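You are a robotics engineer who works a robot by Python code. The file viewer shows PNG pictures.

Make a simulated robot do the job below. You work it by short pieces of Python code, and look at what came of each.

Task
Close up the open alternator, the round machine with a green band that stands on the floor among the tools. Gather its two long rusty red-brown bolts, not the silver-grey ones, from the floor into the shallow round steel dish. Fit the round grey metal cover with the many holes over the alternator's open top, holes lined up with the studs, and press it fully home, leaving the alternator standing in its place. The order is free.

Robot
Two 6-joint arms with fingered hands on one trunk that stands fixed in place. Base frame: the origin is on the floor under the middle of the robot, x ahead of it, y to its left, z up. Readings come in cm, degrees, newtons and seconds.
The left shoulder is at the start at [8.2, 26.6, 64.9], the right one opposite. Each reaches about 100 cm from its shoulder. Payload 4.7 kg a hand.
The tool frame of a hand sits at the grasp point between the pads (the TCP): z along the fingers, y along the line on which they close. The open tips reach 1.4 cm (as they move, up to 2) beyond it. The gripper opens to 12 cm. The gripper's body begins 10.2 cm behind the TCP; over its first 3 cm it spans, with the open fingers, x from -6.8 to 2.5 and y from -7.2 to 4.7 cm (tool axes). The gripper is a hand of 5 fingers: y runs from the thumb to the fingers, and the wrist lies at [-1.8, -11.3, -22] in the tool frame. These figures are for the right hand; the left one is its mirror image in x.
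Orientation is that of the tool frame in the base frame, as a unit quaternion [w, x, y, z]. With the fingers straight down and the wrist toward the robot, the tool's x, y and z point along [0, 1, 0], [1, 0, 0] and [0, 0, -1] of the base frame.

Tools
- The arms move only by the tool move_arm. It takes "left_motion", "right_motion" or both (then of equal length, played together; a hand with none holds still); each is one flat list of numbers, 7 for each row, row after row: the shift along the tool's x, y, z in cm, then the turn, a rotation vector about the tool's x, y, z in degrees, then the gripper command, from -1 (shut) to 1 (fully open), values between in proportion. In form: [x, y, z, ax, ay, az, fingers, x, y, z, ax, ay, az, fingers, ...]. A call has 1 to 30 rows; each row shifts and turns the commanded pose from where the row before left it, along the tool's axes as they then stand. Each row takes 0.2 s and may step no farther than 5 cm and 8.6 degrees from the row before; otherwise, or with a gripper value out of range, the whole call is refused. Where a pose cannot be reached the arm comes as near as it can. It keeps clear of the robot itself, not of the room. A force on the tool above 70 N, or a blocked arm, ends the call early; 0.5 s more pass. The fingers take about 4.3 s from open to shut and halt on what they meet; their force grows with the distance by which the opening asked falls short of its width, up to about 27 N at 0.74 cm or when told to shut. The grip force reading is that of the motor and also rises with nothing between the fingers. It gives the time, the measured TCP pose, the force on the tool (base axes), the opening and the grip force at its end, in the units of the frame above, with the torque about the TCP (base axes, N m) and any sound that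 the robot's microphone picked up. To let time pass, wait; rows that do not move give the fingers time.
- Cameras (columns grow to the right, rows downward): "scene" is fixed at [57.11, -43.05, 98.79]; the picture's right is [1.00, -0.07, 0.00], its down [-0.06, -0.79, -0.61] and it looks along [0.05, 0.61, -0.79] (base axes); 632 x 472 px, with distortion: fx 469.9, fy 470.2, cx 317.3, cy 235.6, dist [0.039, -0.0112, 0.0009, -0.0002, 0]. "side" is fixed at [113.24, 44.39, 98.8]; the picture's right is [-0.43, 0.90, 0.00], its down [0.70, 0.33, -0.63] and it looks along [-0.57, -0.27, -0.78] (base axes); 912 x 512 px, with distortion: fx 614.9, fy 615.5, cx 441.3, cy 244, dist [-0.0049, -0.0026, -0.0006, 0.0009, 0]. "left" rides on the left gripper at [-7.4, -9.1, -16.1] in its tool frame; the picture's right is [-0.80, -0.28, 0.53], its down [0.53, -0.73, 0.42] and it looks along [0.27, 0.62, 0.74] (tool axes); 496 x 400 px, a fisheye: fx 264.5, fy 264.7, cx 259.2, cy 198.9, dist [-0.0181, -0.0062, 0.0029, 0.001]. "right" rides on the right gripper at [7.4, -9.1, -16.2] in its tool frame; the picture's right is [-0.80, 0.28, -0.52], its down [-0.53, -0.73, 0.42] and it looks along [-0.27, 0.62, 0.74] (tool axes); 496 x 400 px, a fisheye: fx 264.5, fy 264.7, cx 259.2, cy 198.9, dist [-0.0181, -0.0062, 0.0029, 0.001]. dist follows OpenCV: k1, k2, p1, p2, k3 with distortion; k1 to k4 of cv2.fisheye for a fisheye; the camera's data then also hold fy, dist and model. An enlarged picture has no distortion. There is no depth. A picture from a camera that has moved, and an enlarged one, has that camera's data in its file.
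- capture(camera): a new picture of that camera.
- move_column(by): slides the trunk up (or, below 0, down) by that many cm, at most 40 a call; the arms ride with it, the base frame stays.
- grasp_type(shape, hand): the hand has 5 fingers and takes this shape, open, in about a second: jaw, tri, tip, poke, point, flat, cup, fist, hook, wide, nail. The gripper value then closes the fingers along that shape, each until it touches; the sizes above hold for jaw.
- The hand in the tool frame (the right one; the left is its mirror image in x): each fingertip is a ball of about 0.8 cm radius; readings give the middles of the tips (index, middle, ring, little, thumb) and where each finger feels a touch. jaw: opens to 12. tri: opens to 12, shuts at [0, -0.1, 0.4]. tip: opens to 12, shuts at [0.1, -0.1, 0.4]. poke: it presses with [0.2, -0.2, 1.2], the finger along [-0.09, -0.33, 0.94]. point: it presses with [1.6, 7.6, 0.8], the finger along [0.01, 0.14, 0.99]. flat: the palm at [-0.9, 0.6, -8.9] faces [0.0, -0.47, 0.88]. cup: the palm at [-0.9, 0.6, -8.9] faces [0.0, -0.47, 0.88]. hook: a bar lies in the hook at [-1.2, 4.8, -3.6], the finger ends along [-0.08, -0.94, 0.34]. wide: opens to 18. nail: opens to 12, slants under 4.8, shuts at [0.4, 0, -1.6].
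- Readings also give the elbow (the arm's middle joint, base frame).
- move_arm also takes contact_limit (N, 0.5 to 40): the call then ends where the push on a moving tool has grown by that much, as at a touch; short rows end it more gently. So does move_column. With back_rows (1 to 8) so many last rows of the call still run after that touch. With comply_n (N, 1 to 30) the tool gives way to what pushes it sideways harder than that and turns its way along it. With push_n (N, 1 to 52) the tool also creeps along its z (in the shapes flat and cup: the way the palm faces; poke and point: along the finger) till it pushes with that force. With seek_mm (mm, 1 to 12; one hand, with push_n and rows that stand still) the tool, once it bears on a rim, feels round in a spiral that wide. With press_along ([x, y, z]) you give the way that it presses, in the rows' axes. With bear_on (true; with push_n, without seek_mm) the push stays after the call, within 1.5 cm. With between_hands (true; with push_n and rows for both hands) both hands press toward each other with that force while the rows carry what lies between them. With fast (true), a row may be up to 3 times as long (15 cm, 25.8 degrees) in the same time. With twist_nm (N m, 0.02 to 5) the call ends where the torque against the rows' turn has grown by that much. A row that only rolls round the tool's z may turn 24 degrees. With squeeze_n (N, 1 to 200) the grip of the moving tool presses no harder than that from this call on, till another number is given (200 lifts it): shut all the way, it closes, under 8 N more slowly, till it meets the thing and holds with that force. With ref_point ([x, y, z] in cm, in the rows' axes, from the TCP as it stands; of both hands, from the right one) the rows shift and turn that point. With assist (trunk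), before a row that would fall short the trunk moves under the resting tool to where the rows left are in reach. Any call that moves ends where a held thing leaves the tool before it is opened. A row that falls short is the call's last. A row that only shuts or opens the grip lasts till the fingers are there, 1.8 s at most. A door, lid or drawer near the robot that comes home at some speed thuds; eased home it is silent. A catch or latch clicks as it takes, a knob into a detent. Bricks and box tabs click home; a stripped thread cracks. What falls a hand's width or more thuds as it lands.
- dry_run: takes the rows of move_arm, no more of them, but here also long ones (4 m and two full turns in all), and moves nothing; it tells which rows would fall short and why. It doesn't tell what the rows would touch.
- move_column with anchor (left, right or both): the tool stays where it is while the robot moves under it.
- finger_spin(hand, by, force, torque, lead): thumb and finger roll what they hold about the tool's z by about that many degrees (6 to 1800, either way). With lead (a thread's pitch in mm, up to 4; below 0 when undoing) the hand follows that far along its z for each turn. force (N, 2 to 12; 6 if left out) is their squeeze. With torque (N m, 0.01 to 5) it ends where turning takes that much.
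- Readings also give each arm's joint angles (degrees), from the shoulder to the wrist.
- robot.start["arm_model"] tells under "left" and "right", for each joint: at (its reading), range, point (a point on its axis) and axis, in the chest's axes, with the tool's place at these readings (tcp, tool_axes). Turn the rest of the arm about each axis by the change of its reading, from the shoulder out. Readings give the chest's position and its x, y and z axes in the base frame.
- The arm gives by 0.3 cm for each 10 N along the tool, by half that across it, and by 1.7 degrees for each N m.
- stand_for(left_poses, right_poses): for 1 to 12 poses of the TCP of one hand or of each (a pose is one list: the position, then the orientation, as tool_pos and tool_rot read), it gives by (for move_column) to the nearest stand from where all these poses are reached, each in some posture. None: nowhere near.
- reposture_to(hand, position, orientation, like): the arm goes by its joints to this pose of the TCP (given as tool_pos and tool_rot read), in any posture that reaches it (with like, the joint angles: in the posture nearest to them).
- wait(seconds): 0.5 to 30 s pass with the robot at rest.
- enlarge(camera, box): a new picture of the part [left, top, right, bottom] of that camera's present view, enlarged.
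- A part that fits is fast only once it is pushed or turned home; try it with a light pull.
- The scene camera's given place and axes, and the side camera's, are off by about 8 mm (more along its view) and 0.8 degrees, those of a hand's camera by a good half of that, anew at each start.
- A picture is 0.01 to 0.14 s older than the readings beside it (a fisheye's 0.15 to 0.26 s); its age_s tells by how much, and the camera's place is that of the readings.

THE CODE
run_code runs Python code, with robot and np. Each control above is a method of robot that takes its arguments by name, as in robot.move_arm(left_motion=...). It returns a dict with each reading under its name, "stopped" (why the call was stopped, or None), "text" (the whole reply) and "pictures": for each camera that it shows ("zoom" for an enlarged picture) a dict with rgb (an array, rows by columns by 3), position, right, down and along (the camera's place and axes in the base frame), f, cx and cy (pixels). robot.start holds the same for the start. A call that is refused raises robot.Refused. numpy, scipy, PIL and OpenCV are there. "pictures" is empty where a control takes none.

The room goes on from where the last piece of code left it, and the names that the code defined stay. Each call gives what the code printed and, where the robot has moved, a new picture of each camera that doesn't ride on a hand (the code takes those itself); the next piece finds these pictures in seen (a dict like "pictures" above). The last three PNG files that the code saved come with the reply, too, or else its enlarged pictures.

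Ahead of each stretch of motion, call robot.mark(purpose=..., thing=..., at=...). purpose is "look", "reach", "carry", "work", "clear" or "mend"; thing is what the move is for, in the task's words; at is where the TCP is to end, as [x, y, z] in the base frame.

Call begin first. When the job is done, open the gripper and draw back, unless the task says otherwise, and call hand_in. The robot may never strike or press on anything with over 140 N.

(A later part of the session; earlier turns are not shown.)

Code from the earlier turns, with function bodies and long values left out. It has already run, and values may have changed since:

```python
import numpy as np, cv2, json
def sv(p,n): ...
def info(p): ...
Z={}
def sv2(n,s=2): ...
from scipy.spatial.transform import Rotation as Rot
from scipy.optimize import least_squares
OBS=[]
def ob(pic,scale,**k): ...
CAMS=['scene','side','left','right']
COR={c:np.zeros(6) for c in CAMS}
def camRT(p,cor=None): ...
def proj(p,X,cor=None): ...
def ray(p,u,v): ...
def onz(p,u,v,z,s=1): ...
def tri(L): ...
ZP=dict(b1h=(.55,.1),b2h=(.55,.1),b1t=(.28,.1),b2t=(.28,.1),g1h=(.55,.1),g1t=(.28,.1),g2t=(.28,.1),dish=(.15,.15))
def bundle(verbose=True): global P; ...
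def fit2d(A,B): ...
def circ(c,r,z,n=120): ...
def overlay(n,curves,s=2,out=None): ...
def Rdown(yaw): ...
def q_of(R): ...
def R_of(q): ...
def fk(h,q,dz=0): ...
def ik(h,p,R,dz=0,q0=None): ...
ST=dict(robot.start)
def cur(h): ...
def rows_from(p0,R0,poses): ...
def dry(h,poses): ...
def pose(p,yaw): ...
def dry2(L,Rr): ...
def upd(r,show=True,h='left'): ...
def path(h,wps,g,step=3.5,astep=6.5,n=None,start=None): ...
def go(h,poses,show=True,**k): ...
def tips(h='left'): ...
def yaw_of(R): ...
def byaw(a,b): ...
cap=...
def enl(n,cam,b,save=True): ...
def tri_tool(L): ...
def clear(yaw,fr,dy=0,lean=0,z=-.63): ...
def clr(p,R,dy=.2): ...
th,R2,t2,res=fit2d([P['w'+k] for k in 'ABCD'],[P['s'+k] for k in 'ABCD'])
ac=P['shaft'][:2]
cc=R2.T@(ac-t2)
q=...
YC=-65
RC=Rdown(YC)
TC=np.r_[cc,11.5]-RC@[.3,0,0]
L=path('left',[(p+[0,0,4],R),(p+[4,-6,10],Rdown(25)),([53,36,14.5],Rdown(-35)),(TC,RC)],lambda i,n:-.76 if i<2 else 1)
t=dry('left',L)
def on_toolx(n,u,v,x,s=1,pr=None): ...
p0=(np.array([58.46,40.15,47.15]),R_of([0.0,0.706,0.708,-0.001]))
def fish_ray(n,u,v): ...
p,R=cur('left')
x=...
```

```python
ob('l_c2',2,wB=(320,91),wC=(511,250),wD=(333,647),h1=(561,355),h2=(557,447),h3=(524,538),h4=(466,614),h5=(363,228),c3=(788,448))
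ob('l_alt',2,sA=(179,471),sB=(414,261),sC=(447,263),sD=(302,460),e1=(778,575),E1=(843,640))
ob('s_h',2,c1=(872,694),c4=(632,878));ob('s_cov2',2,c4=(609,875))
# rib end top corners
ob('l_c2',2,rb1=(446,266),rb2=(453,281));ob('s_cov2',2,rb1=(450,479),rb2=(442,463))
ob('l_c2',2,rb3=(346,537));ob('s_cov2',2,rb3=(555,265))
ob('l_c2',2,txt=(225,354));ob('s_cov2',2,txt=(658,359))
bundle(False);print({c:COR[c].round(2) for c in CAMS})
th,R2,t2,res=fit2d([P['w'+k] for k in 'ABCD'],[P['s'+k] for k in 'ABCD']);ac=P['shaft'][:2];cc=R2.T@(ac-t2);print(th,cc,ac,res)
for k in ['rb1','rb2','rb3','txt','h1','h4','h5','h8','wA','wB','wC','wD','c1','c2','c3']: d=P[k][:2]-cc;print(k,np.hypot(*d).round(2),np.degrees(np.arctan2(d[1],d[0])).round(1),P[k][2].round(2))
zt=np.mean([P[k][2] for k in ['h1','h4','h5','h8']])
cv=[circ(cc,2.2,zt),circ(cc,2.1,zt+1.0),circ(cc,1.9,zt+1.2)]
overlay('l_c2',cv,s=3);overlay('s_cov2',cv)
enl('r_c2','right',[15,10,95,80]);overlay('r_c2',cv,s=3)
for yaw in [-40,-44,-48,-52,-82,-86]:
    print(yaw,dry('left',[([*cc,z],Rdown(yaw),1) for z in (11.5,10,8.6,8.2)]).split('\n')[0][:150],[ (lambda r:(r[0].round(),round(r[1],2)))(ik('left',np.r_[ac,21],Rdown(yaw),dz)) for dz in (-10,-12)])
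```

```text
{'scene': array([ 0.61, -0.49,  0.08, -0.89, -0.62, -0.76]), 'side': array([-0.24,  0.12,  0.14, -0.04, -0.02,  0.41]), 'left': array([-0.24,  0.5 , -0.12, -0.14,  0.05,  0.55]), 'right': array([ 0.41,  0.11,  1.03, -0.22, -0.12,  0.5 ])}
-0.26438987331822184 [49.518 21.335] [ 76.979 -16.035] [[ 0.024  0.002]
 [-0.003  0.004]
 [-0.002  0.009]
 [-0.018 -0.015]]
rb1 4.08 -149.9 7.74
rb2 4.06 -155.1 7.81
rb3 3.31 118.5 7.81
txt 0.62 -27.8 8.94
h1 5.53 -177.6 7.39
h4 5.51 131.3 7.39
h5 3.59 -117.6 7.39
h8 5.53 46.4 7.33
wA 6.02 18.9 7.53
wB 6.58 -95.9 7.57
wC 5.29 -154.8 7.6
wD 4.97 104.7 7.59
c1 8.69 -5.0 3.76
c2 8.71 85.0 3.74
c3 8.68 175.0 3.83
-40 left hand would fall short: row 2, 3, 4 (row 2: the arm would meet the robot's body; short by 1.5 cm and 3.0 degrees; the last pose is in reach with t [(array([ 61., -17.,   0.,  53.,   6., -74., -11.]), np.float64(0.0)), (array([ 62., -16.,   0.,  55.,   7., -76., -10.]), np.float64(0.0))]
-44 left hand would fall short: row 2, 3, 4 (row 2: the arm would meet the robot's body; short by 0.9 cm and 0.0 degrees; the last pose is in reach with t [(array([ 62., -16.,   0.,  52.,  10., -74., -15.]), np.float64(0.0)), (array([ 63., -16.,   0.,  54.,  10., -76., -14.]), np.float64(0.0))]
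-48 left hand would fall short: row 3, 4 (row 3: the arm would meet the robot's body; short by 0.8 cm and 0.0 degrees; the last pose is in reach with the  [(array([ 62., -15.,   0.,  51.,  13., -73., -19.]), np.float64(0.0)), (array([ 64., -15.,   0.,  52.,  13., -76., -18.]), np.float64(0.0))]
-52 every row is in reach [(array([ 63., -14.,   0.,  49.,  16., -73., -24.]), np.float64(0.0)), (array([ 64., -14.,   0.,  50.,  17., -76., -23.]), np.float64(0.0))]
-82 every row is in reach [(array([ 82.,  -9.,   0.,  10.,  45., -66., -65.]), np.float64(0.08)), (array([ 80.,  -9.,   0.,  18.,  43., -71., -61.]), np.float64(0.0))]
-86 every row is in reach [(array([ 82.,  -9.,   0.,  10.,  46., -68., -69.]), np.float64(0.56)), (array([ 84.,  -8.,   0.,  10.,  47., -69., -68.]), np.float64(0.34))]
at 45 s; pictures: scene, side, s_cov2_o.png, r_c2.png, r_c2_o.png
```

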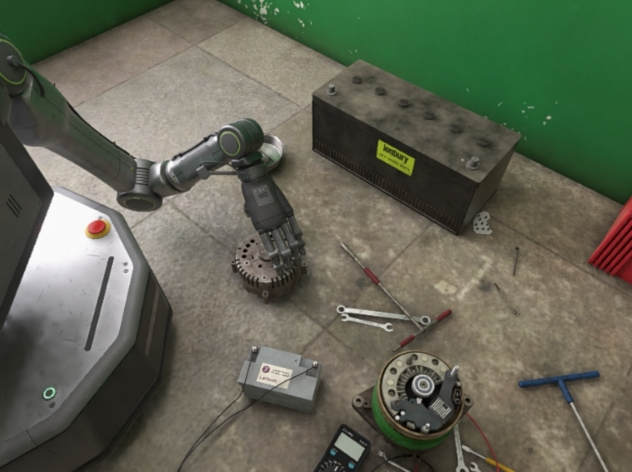

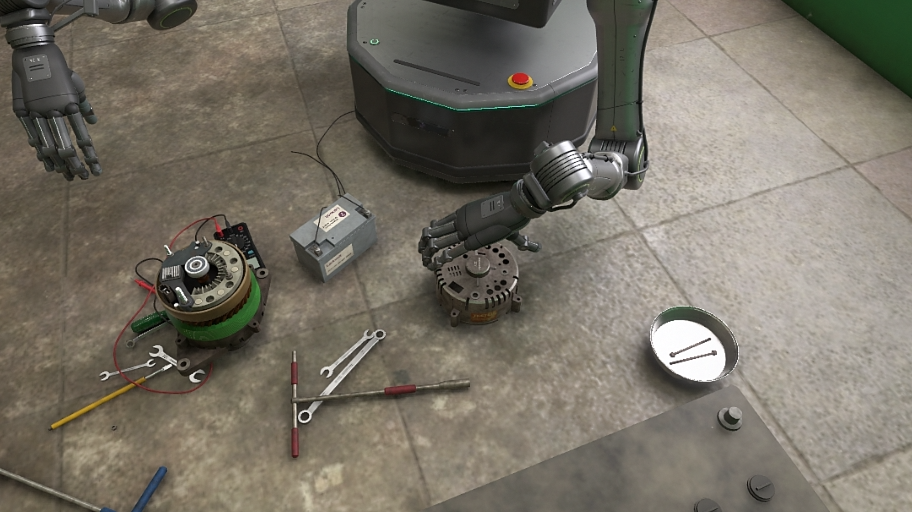

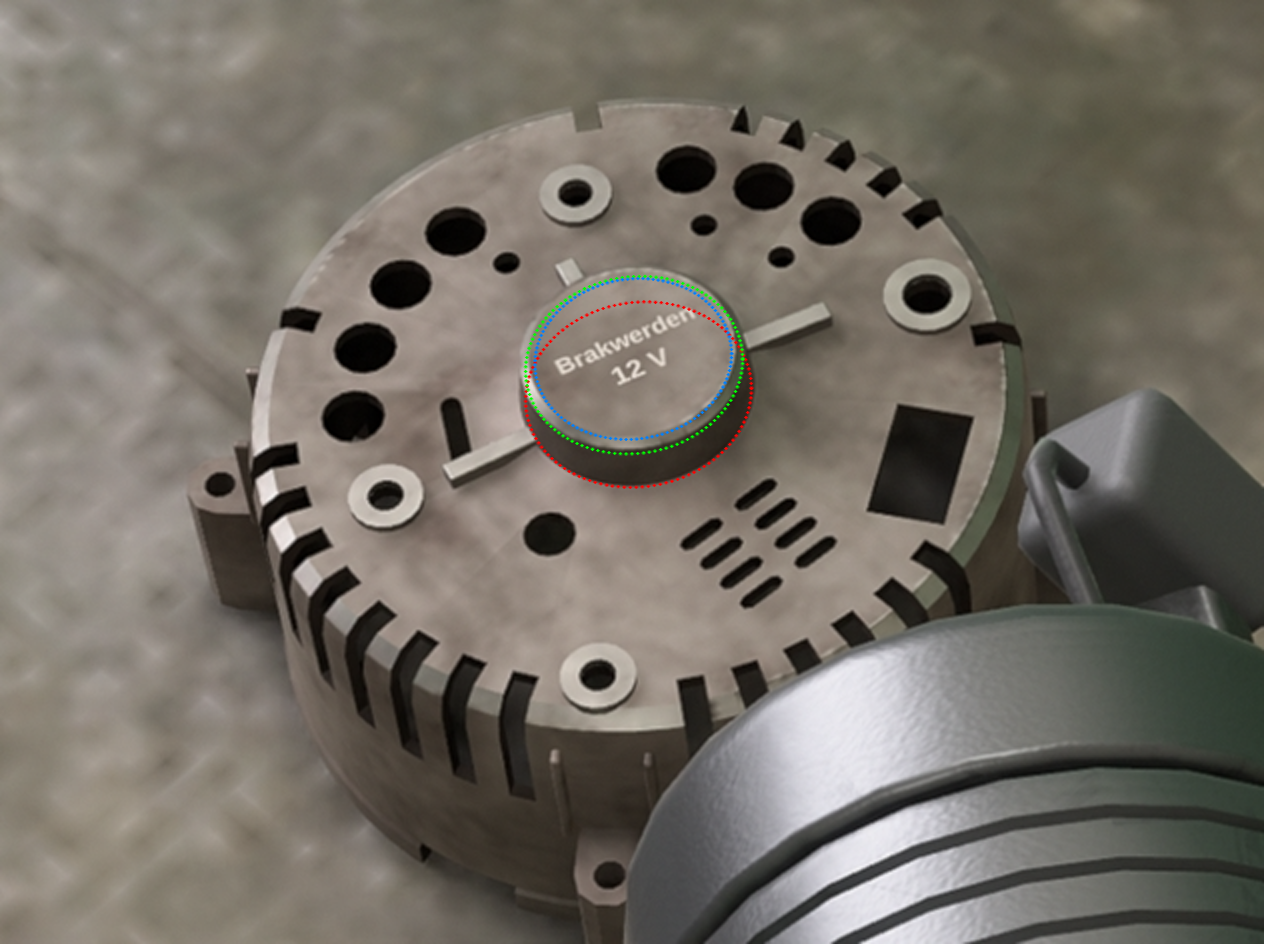

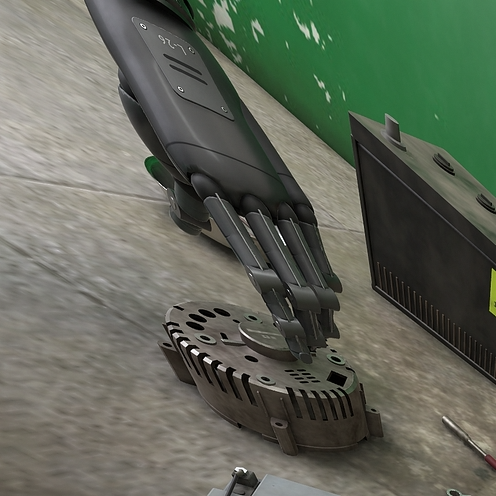

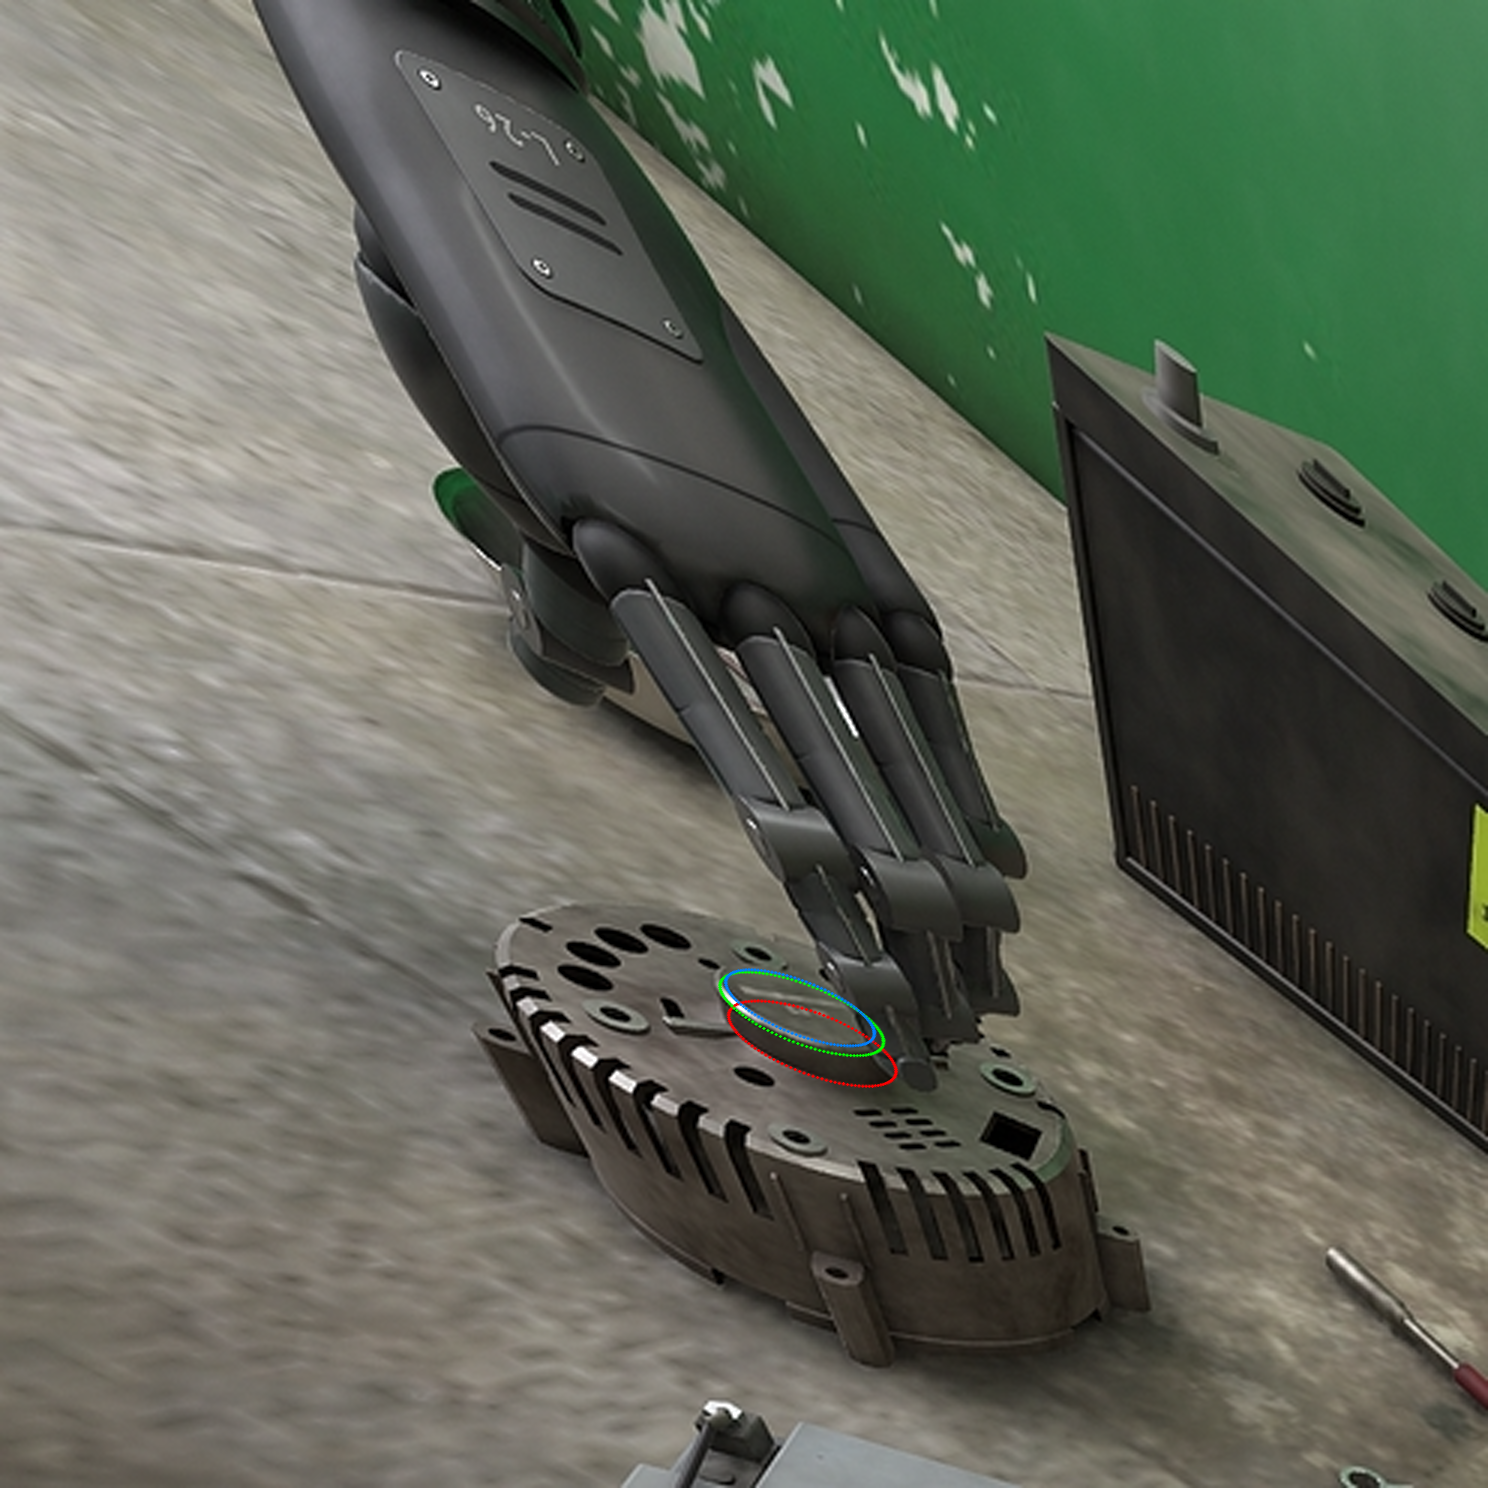

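```python
OBS[:]=[o for o in OBS if o[0] not in ('rb1','rb2','rb3','txt')]
def bundle(verbose=True):
    global P
    names=sorted({o[0] for o in OBS if sum(q[0]==o[0] for q in OBS)>1 and len({tuple(Z[q[1]]['position']) for q in OBS if q[0]==o[0]})>1})
    X0=np.array([tri([o[1:] for o in OBS if o[0]==n]) for n in names])
    obs=[o for o in OBS if o[0] in names]
    sig={'scene':[.45,.45,.8,.5,.5,.5],'side':[.45,.45,.8,.5,.5,.5],'left':[.3,.3,.5,.3,.3,.3],'right':[.3,.3,.5,.3,.3,.3]}
    pics=sorted({o[1] for o in obs})
    grp=sorted({tuple(Z[p]['position']) for p in pics if Z[p]['cam'] in('left','right')});ng=len(grp)
    idx={p:[i for i,o in enumerate(obs) if o[1]==p] for p in pics}
    pid=np.array([names.index(o[0]) for o in obs]); uv=np.array([o[2:] for o in obs])
    sg=np.array([1.5 if o[0][0] in 'bng' else .6 for o in obs])[:,None]
    levels=[[names.index(n) for n in g] for g in (['h1','h2','h3','h4','h5','h6','h7','h8'],['wA','wB','wC','wD'],['c1','c2','c3'],['d1','d2','d3','d4'],['e1','e2','e4'],['E1','E2'])]
    def f(x):
        C={c:x[6*i:6*i+6] for i,c in enumerate(CAMS)};G=x[24:24+6*ng].reshape(-1,6);X=x[24+6*ng:].reshape(-1,3)
        r=np.zeros((len(obs),2))
        for p in pics:
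            k=tuple(Z[p]['position']);c=C[Z[p]['cam']]+(G[grp.index(k)] if k in grp else 0)
            r[idx[p]]=proj(Z[p],X[pid[idx[p]]],c)-uv[idx[p]]
        return np.concatenate([(r/sg).ravel(),(G/[.07,.07,.07,.08,.08,.08]).ravel()]+[C[c]/sig[c] for c in CAMS]+[[(X[names.index(n)][2]-z)/s for n,(z,s) in ZP.items() if n in names]]+[(X[g,2]-X[g,2].mean())/.02 for g in levels])
    s=least_squares(f,np.concatenate([COR[c] for c in CAMS]+[np.zeros(6*ng),X0.ravel()]),method='lm')
    for i,c in enumerate(CAMS): COR[c]=s.x[6*i:6*i+6].copy()
    P=dict(zip(names,s.x[24+6*ng:].reshape(-1,3)))
    r=f(s.x)[:2*len(obs)].reshape(-1,2)*sg
    print({c:COR[c].round(2) for c in CAMS}); print('rms',r.std());print(s.x[24:24+6*ng].reshape(-1,6))
    for o,e in zip(obs,r):
        if np.linalg.norm(e)>1.5: print(o[:2],e.round(1))
bundle()
th,R2,t2,res=fit2d([P['w'+k] for k in 'ABCD'],[P['s'+k] for k in 'ABCD']);ac=P['shaft'][:2];cc=R2.T@(ac-t2);print(th,cc,P['shaft'],res)
zt=np.mean([P[k][2] for k in ['h1','h4','h5','h8']]);print(zt)
robot.mark(purpose='reach',thing='round grey metal cover',at=[float(cc[0]),float(cc[1]),8.6])
upd(robot.grasp_type(shape='tri',hand='left'))
overlay('l_c2',[circ(cc,2.2,zt),circ(cc,2.2,zt+1.15),circ(cc,1.95,zt+1.4)])
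```

```text
{'scene': array([ 0.47, -0.11, -0.  , -0.76, -0.54, -0.93]), 'side': array([-0.13, -0.19,  0.18, -0.21, -0.14,  0.36]), 'left': array([-0.18,  0.5 , -0.14, -0.07,  0.08,  0.31]), 'right': array([ 0.42,  0.33,  1.  , -0.02,  0.01,  0.48])}
rms 0.3443553470187883
[[-0.005 -0.014 -0.036  0.035  0.02  -0.054]
 [ 0.011  0.057  0.054 -0.043 -0.008  0.079]
 [-0.027  0.048  0.026 -0.068 -0.021  0.014]
 [ 0.006  0.005 -0.002  0.051 -0.008  0.024]
 [ 0.044 -0.035 -0.004  0.015  0.029 -0.004]
 [-0.011  0.004 -0.023 -0.005 -0.004 -0.001]
 [-0.004 -0.019  0.003  0.008 -0.002 -0.002]]
('b1t', 's_bolts') [0.1 1.9]
('b2h', 'r_bolts') [-1.3 -1.2]
-0.28792386170033957 [49.508 21.185] [ 77.014 -16.18   20.912] [[ 0.022 -0.01 ]
 [ 0.004  0.001]
 [ 0.002  0.016]
 [-0.028 -0.008]]
7.256525641926493
t: 46.3
left_tool_pos: [49.22, 21.19, 11.47]
left_tool_rot: [0.003, 0.975, 0.22, 0.001]
left_contact_force: [-0.4, 1.1, -0.1]
left_ft_torque: [-0.03, 0.01, 0.04]
left_grip_width: 11.5
left_grip_force: 0.0
left_shape: tri
left_fingertips: [[-1.08, 6.97, 0.32], [0.98, 7.07, 0.27], [2.98, -0.8, -6.05], [4.39, -1.0, -6.6], [-0.02, -6.97, 0.19]]
left_joint angles: [11.9, 15.7, 0.0, 120.0, 49.4, -102.3, -37.5]
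left_elbow: [19.48, 37.9, 15.18]
chest position: [0.27, -0.1, 54.45]
at 46 s; pictures: scene, side, l_c2_o.png
```

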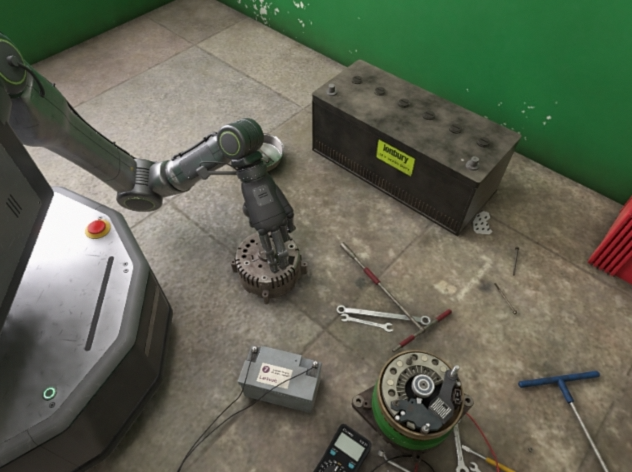

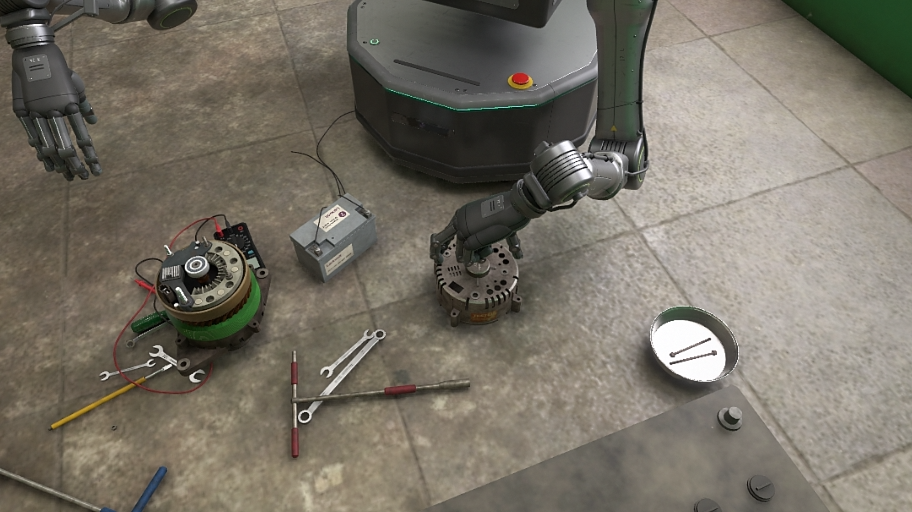

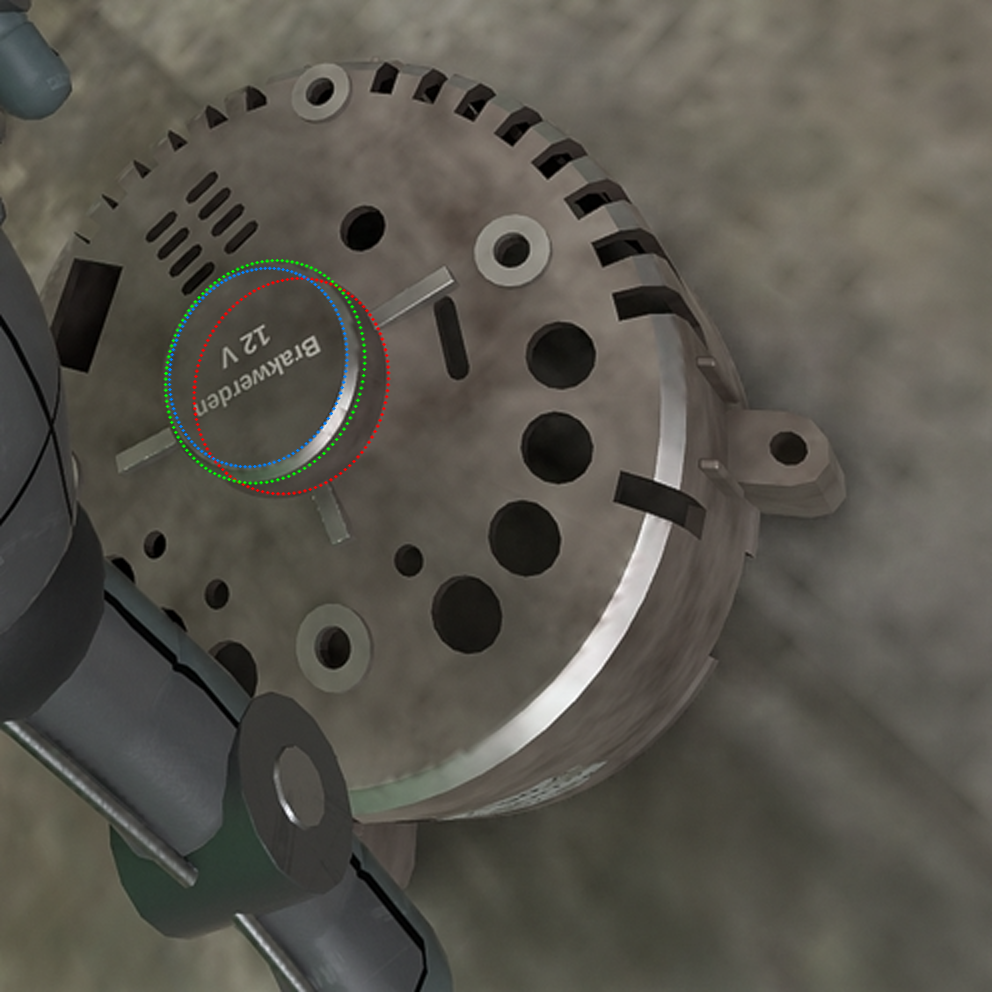

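```python
for YC in [-50,-51,-52,-53,-54]:
    RC=Rdown(YC);TC=np.r_[cc,9.0]-RC@[.12,0,0]
    L=path('left',[(TC,RC)],-.08,n=11)
    t=dry('left',L+[(TC-[0,0,1.0],RC,0)]);print(YC,t[:100])
    if t.startswith('every'): break
if t.startswith('every'):
    go('left',L);print(tips(),TC)
    enl('l_c3','left',[200,160,400,360]);sv2('l_c3');enl('s_c3','scene',[232,222,312,290]);enl('d_c3','side',[430,230,530,300])
```

```text
-50 left hand would fall short: row 12 (row 12: the arm would meet the robot's body; short by 1.0 cm and
-51 left hand would fall short: row 12 (row 12: the arm would meet the robot's body; short by 0.9 cm and
-52 left hand would fall short: row 12 (row 12: the arm would meet the robot's body; short by 0.5 cm and
-53 every row is in reach
left fingertips at the last pose, as now bent (base frame): [[52.7, 15.0, 7.6]
t: 49.1
left_tool_pos: [49.43, 21.19, 8.89]
left_tool_rot: [-0.003, 0.95, 0.314, -0.002]
left_contact_force: [-0.1, 0.7, -0.6]
left_ft_torque: [-0.04, -0.04, -0.04]
left_grip_width: 5.5
left_grip_force: 0.1
left_shape: tri
left_fingertips: [[-0.99, 3.54, 0.48], [1.04, 3.61, 0.49], [2.99, -0.75, -6.64], [4.31, -0.98, -7.43], [-0.02, -3.66, 0.33]]
left_joint angles: [8.4, 12.3, 0.0, 120.6, 40.0, -98.2, -32.9]
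left_elbow: [16.53, 35.61, 13.58]
left joints allow a turn about the tool's z of: [40.0, 0.0]
chest position: [0.27, -0.1, 54.45]
[[50.742 17.759  8.387]
 [52.414 18.913  8.373]
 [51.422 23.545 15.529]
 [52.349 24.513 16.318]
 [47.231 24.119  8.585]] [49.413 21.113  9.   ]
at 49 s; pictures: scene, side, l_c3.png, s_c3.png, d_c3.png
```

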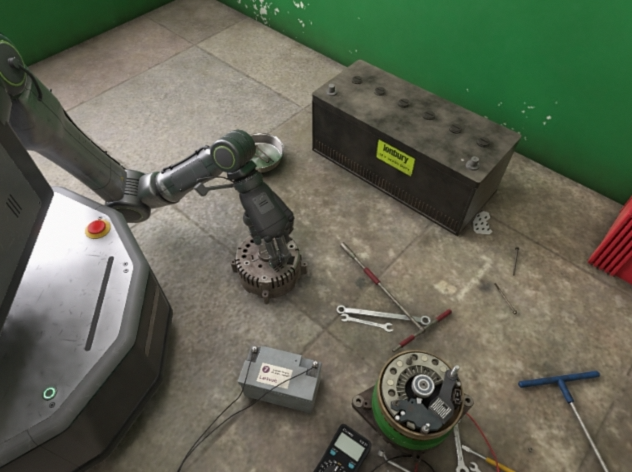

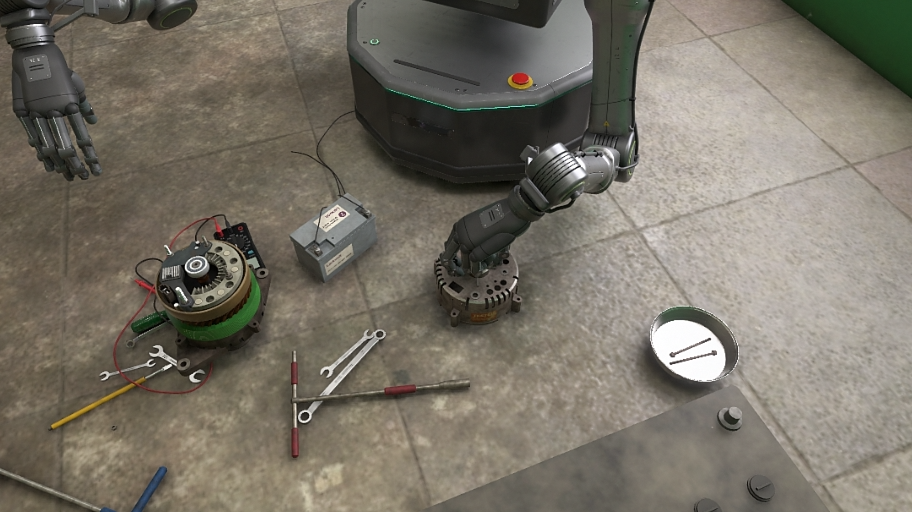

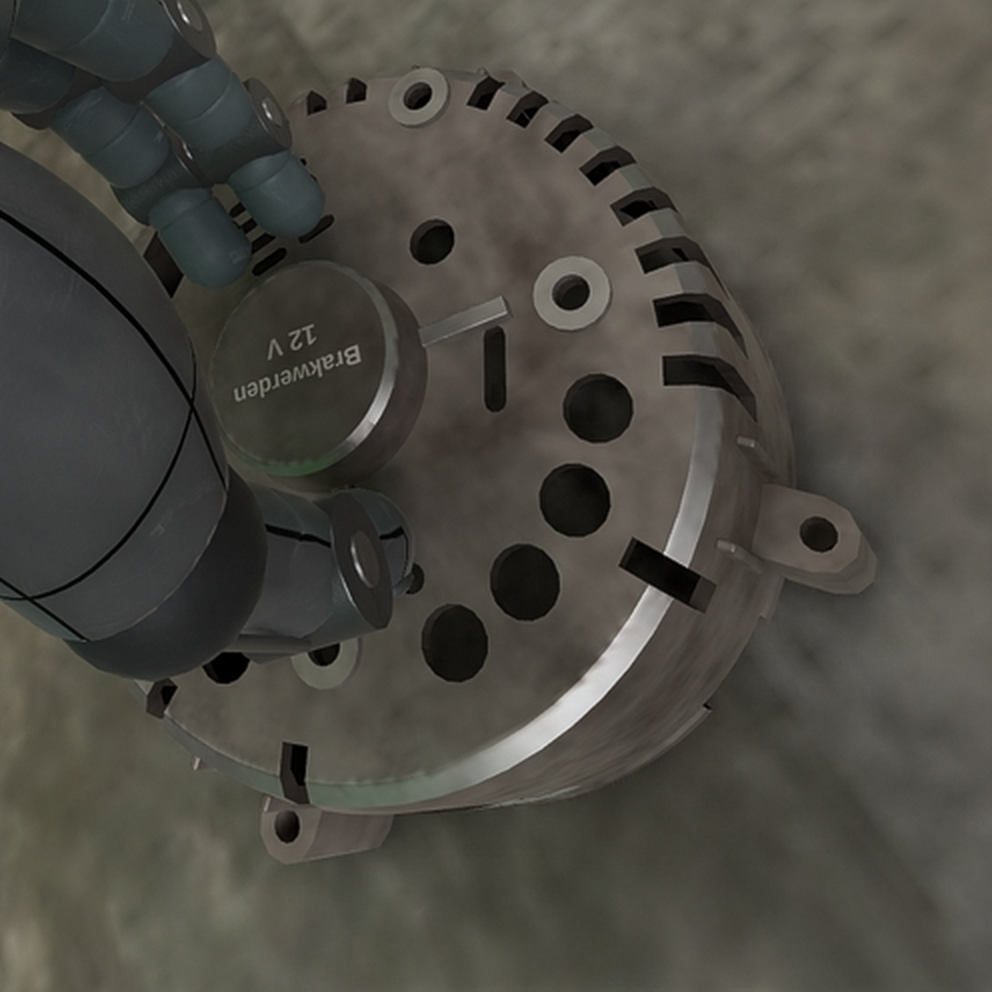

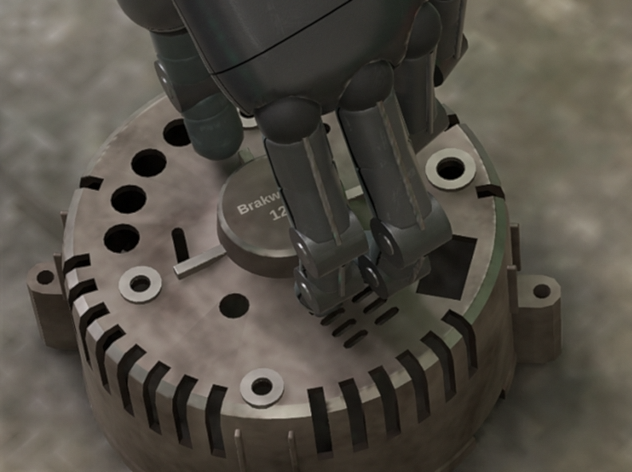

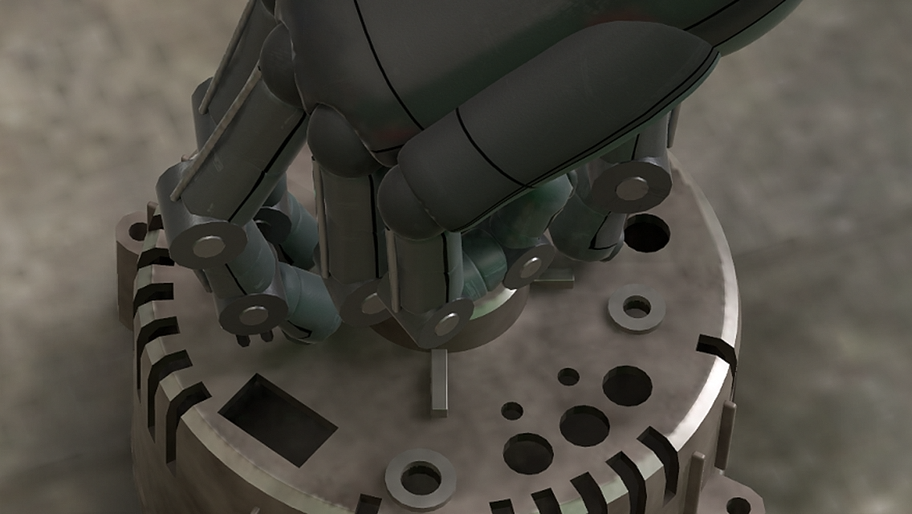

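```python
ob('l_c3',2,wB=(417,96),wC=(571,292),h1=(598,408),h2=(575,499),h3=(525,582),h4=(454,643),h5=(432,241),c3=(818,535),c2=(287,826))
upd(robot.move_arm(left_motion=[0,0,.1,0,0,0,-.08]+[0,0,0,0,0,0,-.08]*3,push_n=3))
upd(robot.move_arm(left_motion=[0,0,0,0,0,0,-1]*3,push_n=3))
print(tips())
enl('l_c4','left',[200,160,400,360]);sv2('l_c4');enl('s_c4','scene',[232,222,312,290]);enl('d_c4','side',[430,230,530,300])
```

```text
t: 50.1
left_tool_pos: [49.47, 21.28, 8.88]
left_tool_rot: [-0.002, 0.949, 0.314, -0.001]
left_contact_force: [0.9, 1.2, 5.4]
left_mean force: [0.39, 0.23, 1.35]
left_ft_torque: [-0.09, -0.04, 0.05]
left_grip_width: 5.57
left_grip_force: 0.0
left_shape: tri
left_fingertips: [[-0.99, 3.54, 0.48], [1.03, 3.67, 0.37], [2.99, -0.75, -6.64], [4.31, -0.98, -7.43], [-0.02, -3.66, 0.33]]
left_touch: [[-1.54, 3.69, 1.44], [1.4, 3.33, 1.36], -, -, [-0.34, -4.24, 1.41]]
left_joint angles: [8.1, 12.1, 0.0, 120.3, 39.8, -97.7, -33.5]
left_elbow: [16.52, 35.67, 13.38]
left joints allow a turn about the tool's z of: [40.0, 0.0]
chest position: [0.25, -0.11, 54.46]
t: 52.4
left_tool_pos: [49.42, 21.34, 8.57]
left_tool_rot: [-0.004, 0.95, 0.313, 0.0]
left_contact_force: [-1.2, 1.2, 3.8]
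left_mean force: [-0.43, 1.1, 3.07]
left_ft_torque: [0.09, 0.05, -0.05]
left_grip_width: 3.22
left_grip_force: 27.1
left_shape: tri
left_fingertips: [[-1.08, 2.5, 0.42], [1.09, 2.37, 0.42], [2.93, -0.74, -7.56], [4.32, -0.68, -8.28], [0.08, -2.69, 0.3]]
left_touch: [[-0.74, 2.02, 0.51], [0.86, 1.88, 0.5], -, -, [-0.09, -2.12, 0.47]]
left_joint angles: [8.2, 12.1, 0.0, 120.3, 39.7, -97.9, -33.5]
left_elbow: [16.52, 35.33, 13.68]
left joints allow a turn about the tool's z of: [40.0, 0.0]
chest position: [0.25, -0.11, 54.45]
[[50.036 18.691  8.128]
 [51.704 20.085  8.135]
 [51.355 23.619 16.143]
 [52.51  24.392 16.866]
 [47.885 23.553  8.291]]
at 52 s; pictures: scene, side, l_c4.png, s_c4.png, d_c4.png
```

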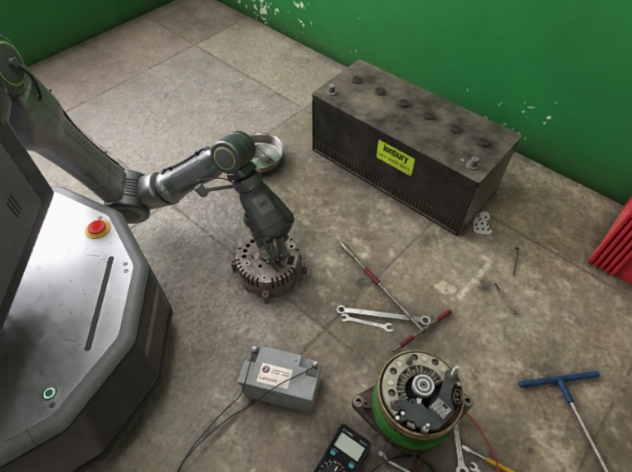

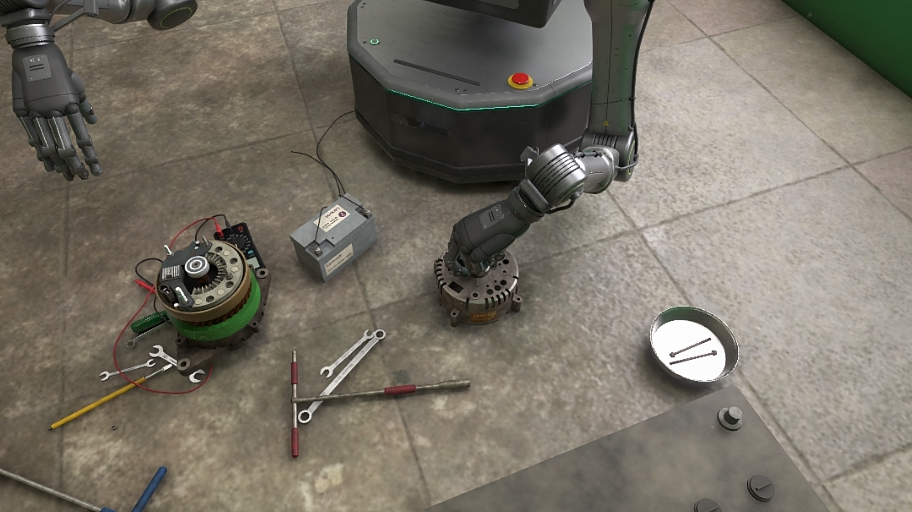

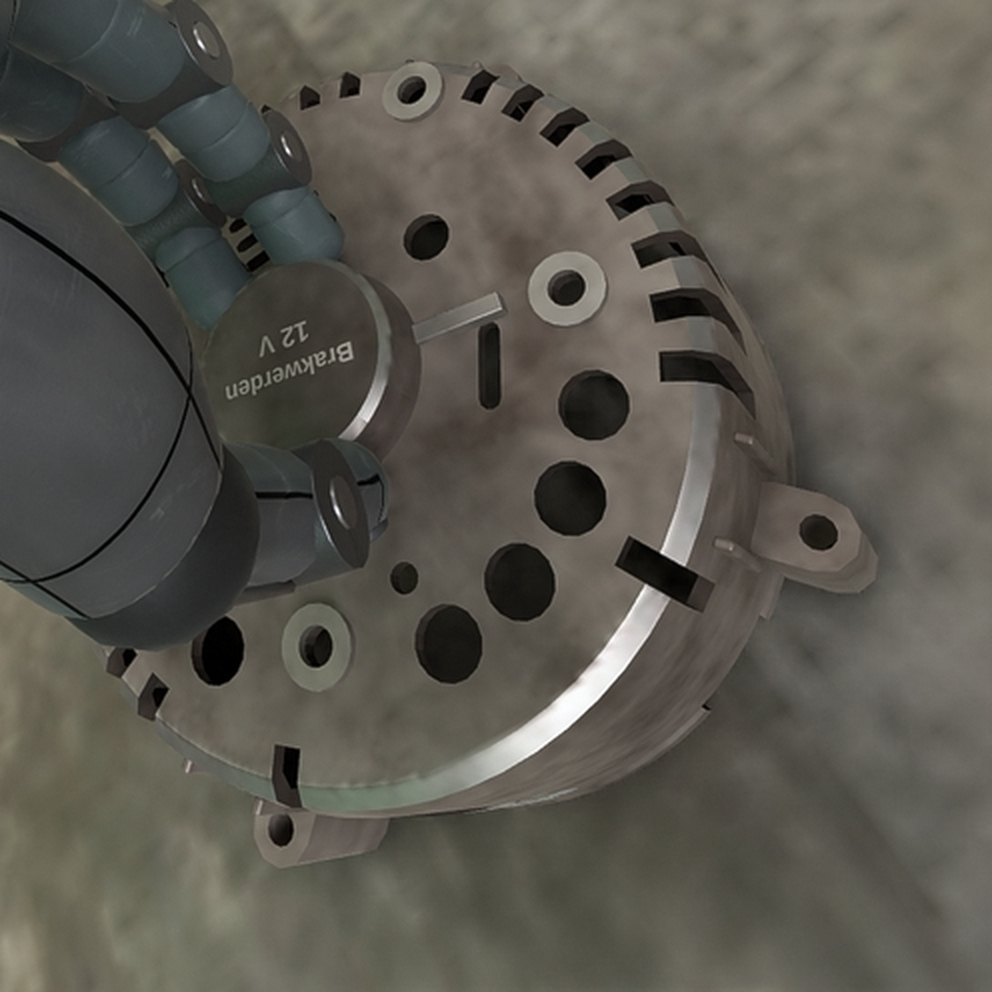

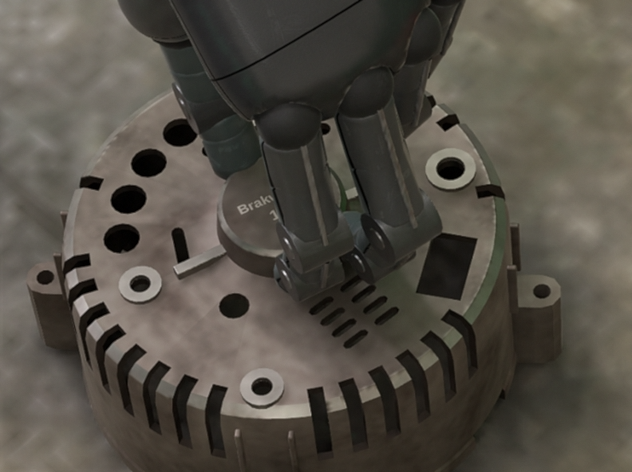

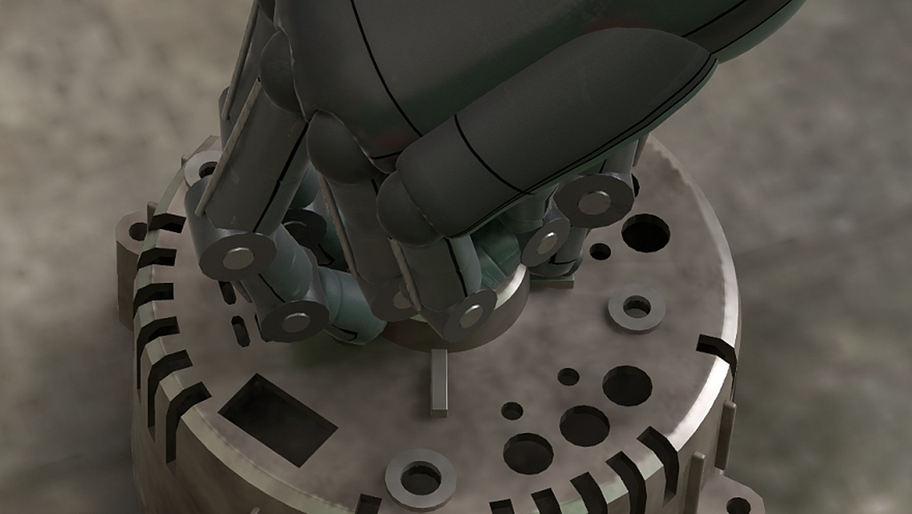

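```python
ob('l_c4',2,wB=(412,91),wC=(566,288),wD=(317,646),h1=(594,405),h2=(570,498),h3=(519,582),h4=(448,644),h5=(426,237),c3=(818,532),c2=(281,831))
PG=cur('left')
robot.mark(purpose='carry',thing='round grey metal cover',at=[float(ac[0]),float(ac[1]),22.0])
p,R=cur('left')
go('left',[(p+[0,0,z],R,-1) for z in (.3,.8,1.5,2.3,2.8,2.8,2.8)])
enl('l_c5','left',[200,160,400,360]);sv2('l_c5');enl('r_c5','right',[15,10,95,80])
```

```text
t: 53.9
left_tool_pos: [49.49, 21.35, 11.37]
left_tool_rot: [-0.002, 0.949, 0.315, -0.001]
left_contact_force: [0.2, 0.4, -5.7]
left_mean force: [0.35, -0.07, -4.84]
left_ft_torque: [0.01, 0.0, -0.01]
left_grip_width: 3.13
left_grip_force: 26.9
left_shape: tri
left_fingertips: [[-1.12, 2.46, 0.54], [1.22, 2.48, 0.4], [3.0, -0.5, -7.74], [4.39, -0.6, -8.38], [0.04, -2.7, 0.34]]
left_touch: [[-0.93, 2.01, 0.44], [0.88, 1.83, 0.49], -, -, [-0.02, -2.12, 0.51]]
left_joint angles: [10.2, 13.6, 0.0, 123.2, 41.5, -100.9, -29.5]
left_elbow: [18.21, 36.65, 14.57]
left joints allow a turn about the tool's z of: [40.0, 0.0]
chest position: [0.29, -0.09, 54.45]
at 54 s; pictures: scene, side, l_c5.png, r_c5.png
```

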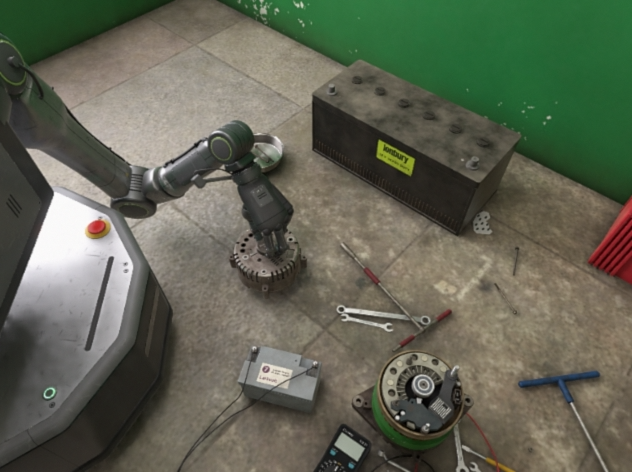

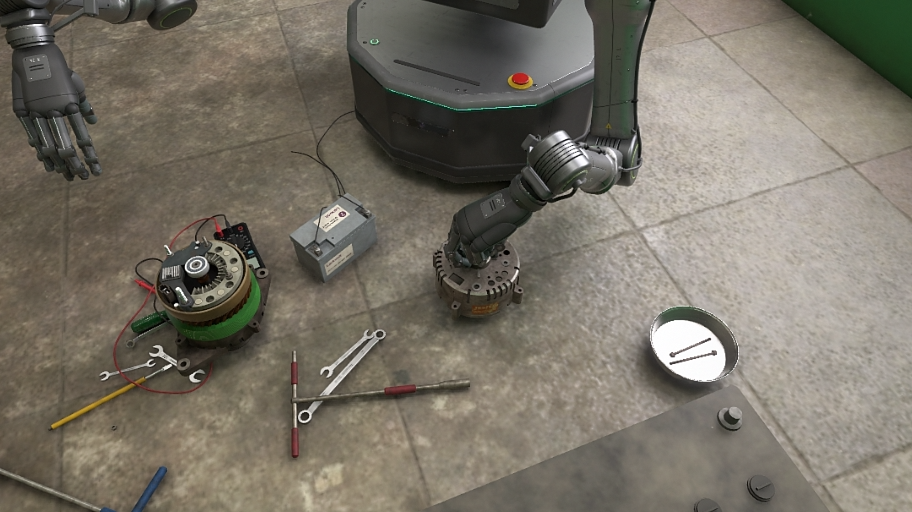

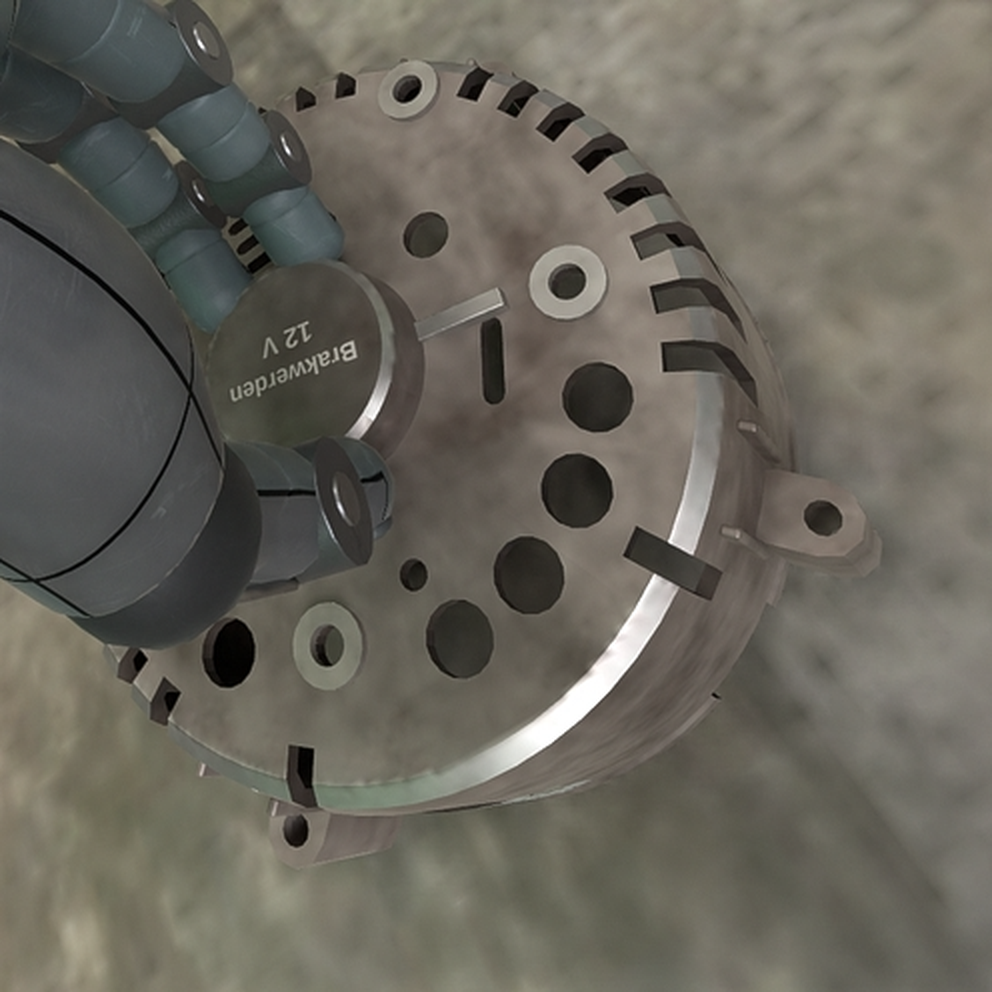

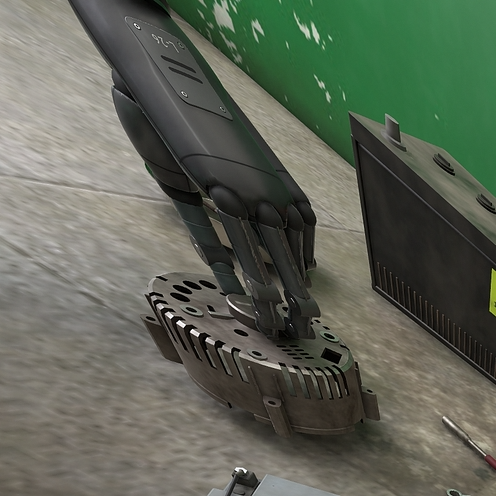

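```python
bundle()
th,R2,t2,res=fit2d([P['w'+k] for k in 'ABCD'],[P['s'+k] for k in 'ABCD']);ac=P['shaft'][:2];cc=R2.T@(ac-t2);print(th,cc,P['shaft'],res)
CN=['wA','wB','wC','wD','h1','h2','h3','h4','h5','h6','h7','h8','c1','c2','c3','c4']
CM={k:np.r_[R2@(P[k][:2]-cc),P[k][2]] for k in CN}   # cover model, already turned to match the studs
def cover_pose(views,x0):
    def f(x):
        R=Rot.from_rotvec(np.radians(x[3:])).as_matrix();r=[]
        for n,s,d in views:
            for k,(u,v) in d.items(): r+=list(proj(n,R@CM[k]+x[:3])-[(u+.5)/s-.5,(v+.5)/s-.5])
        return np.array(r)
    s=least_squares(f,np.r_[x0,0,0,0],method='lm');print('cover',s.x,'rms',f(s.x).std().round(2));return s.x
p,R=cur('left')
x=cover_pose([('l_c5',2,dict(wB=(408,90),wC=(567,283),wD=(329,645),h1=(598,397),h2=(577,490),h3=(529,575),h4=(460,638),h5=(426,234),c3=(823,518),c2=(296,831)))],p-[0,0,8.6])
Rc=Rot.from_rotvec(np.radians(x[3:])).as_matrix()
RA=Rc.T@R;TA=np.r_[ac,24.0]+Rc.T@(p-x[:3]);print(TA,yaw_of(RA))
L=path('left',[([55,18.5,21],R),([66,7,33],RA),(TA+[-3,6,1.8],RA),(TA+[0,0,1.2],RA),(TA,RA)],-1,step=2.6)
t=dry('left',L+[(TA-[0,0,z],RA,-1) for z in (4,8,12)]);print(len(L),t)
print(min(pp[2]-8.7 for pp,_,_ in L if np.linalg.norm(pp[:2]-ac)<19))
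if t.startswith('every'):
    go('left',L)
    enl('l_a1','left',[200,160,400,360]);sv2('l_a1');enl('s_a1','scene',[365,335,495,460]);sv2('s_a1');enl('d_a1','side',[110,190,270,340])
```

```text
{'scene': array([ 0.41, -0.11, -0.1 , -0.74, -0.52, -0.94]), 'side': array([-0.11, -0.24,  0.07, -0.23, -0.14,  0.36]), 'left': array([-0.23,  0.47, -0.23, -0.06,  0.06,  0.35]), 'right': array([ 0.43,  0.34,  0.96, -0.01,  0.01,  0.49])}
rms 0.332636143715317
[[-0.071 -0.007  0.011  0.037 -0.02   0.04 ]
 [-0.023 -0.07  -0.075  0.026  0.009 -0.008]
 [ 0.066  0.032 -0.007 -0.003  0.042 -0.078]
 [ 0.02   0.076  0.069 -0.064 -0.023  0.076]
 [-0.033  0.057  0.028 -0.072 -0.017  0.011]
 [ 0.013  0.001 -0.007  0.055 -0.01   0.027]
 [ 0.043 -0.04  -0.002  0.017  0.029 -0.003]
 [-0.008  0.014 -0.005 -0.008 -0.005 -0.002]
 [ 0.003 -0.02   0.001  0.008  0.001 -0.002]]
('b1t', 's_bolts') [0.3 1.9]
('b2h', 'r_bolts') [-1.2 -1.3]
-0.29415186236269436 [49.48 21.23] [ 77.009 -16.182  20.919] [[ 0.023 -0.011]
 [ 0.005  0.005]
 [ 0.001  0.015]
 [-0.028 -0.009]]
Traceback (most recent call last):
  File "code37", line 5, in <module>
    CM={k:np.r_[R2@(P[k][:2]-cc),P[k][2]] for k in CN}   # cover model, already turned to match the studs
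                    ~^^^
KeyError: 'c4'
at 54 s; pictures: none, as the robot has not moved
```

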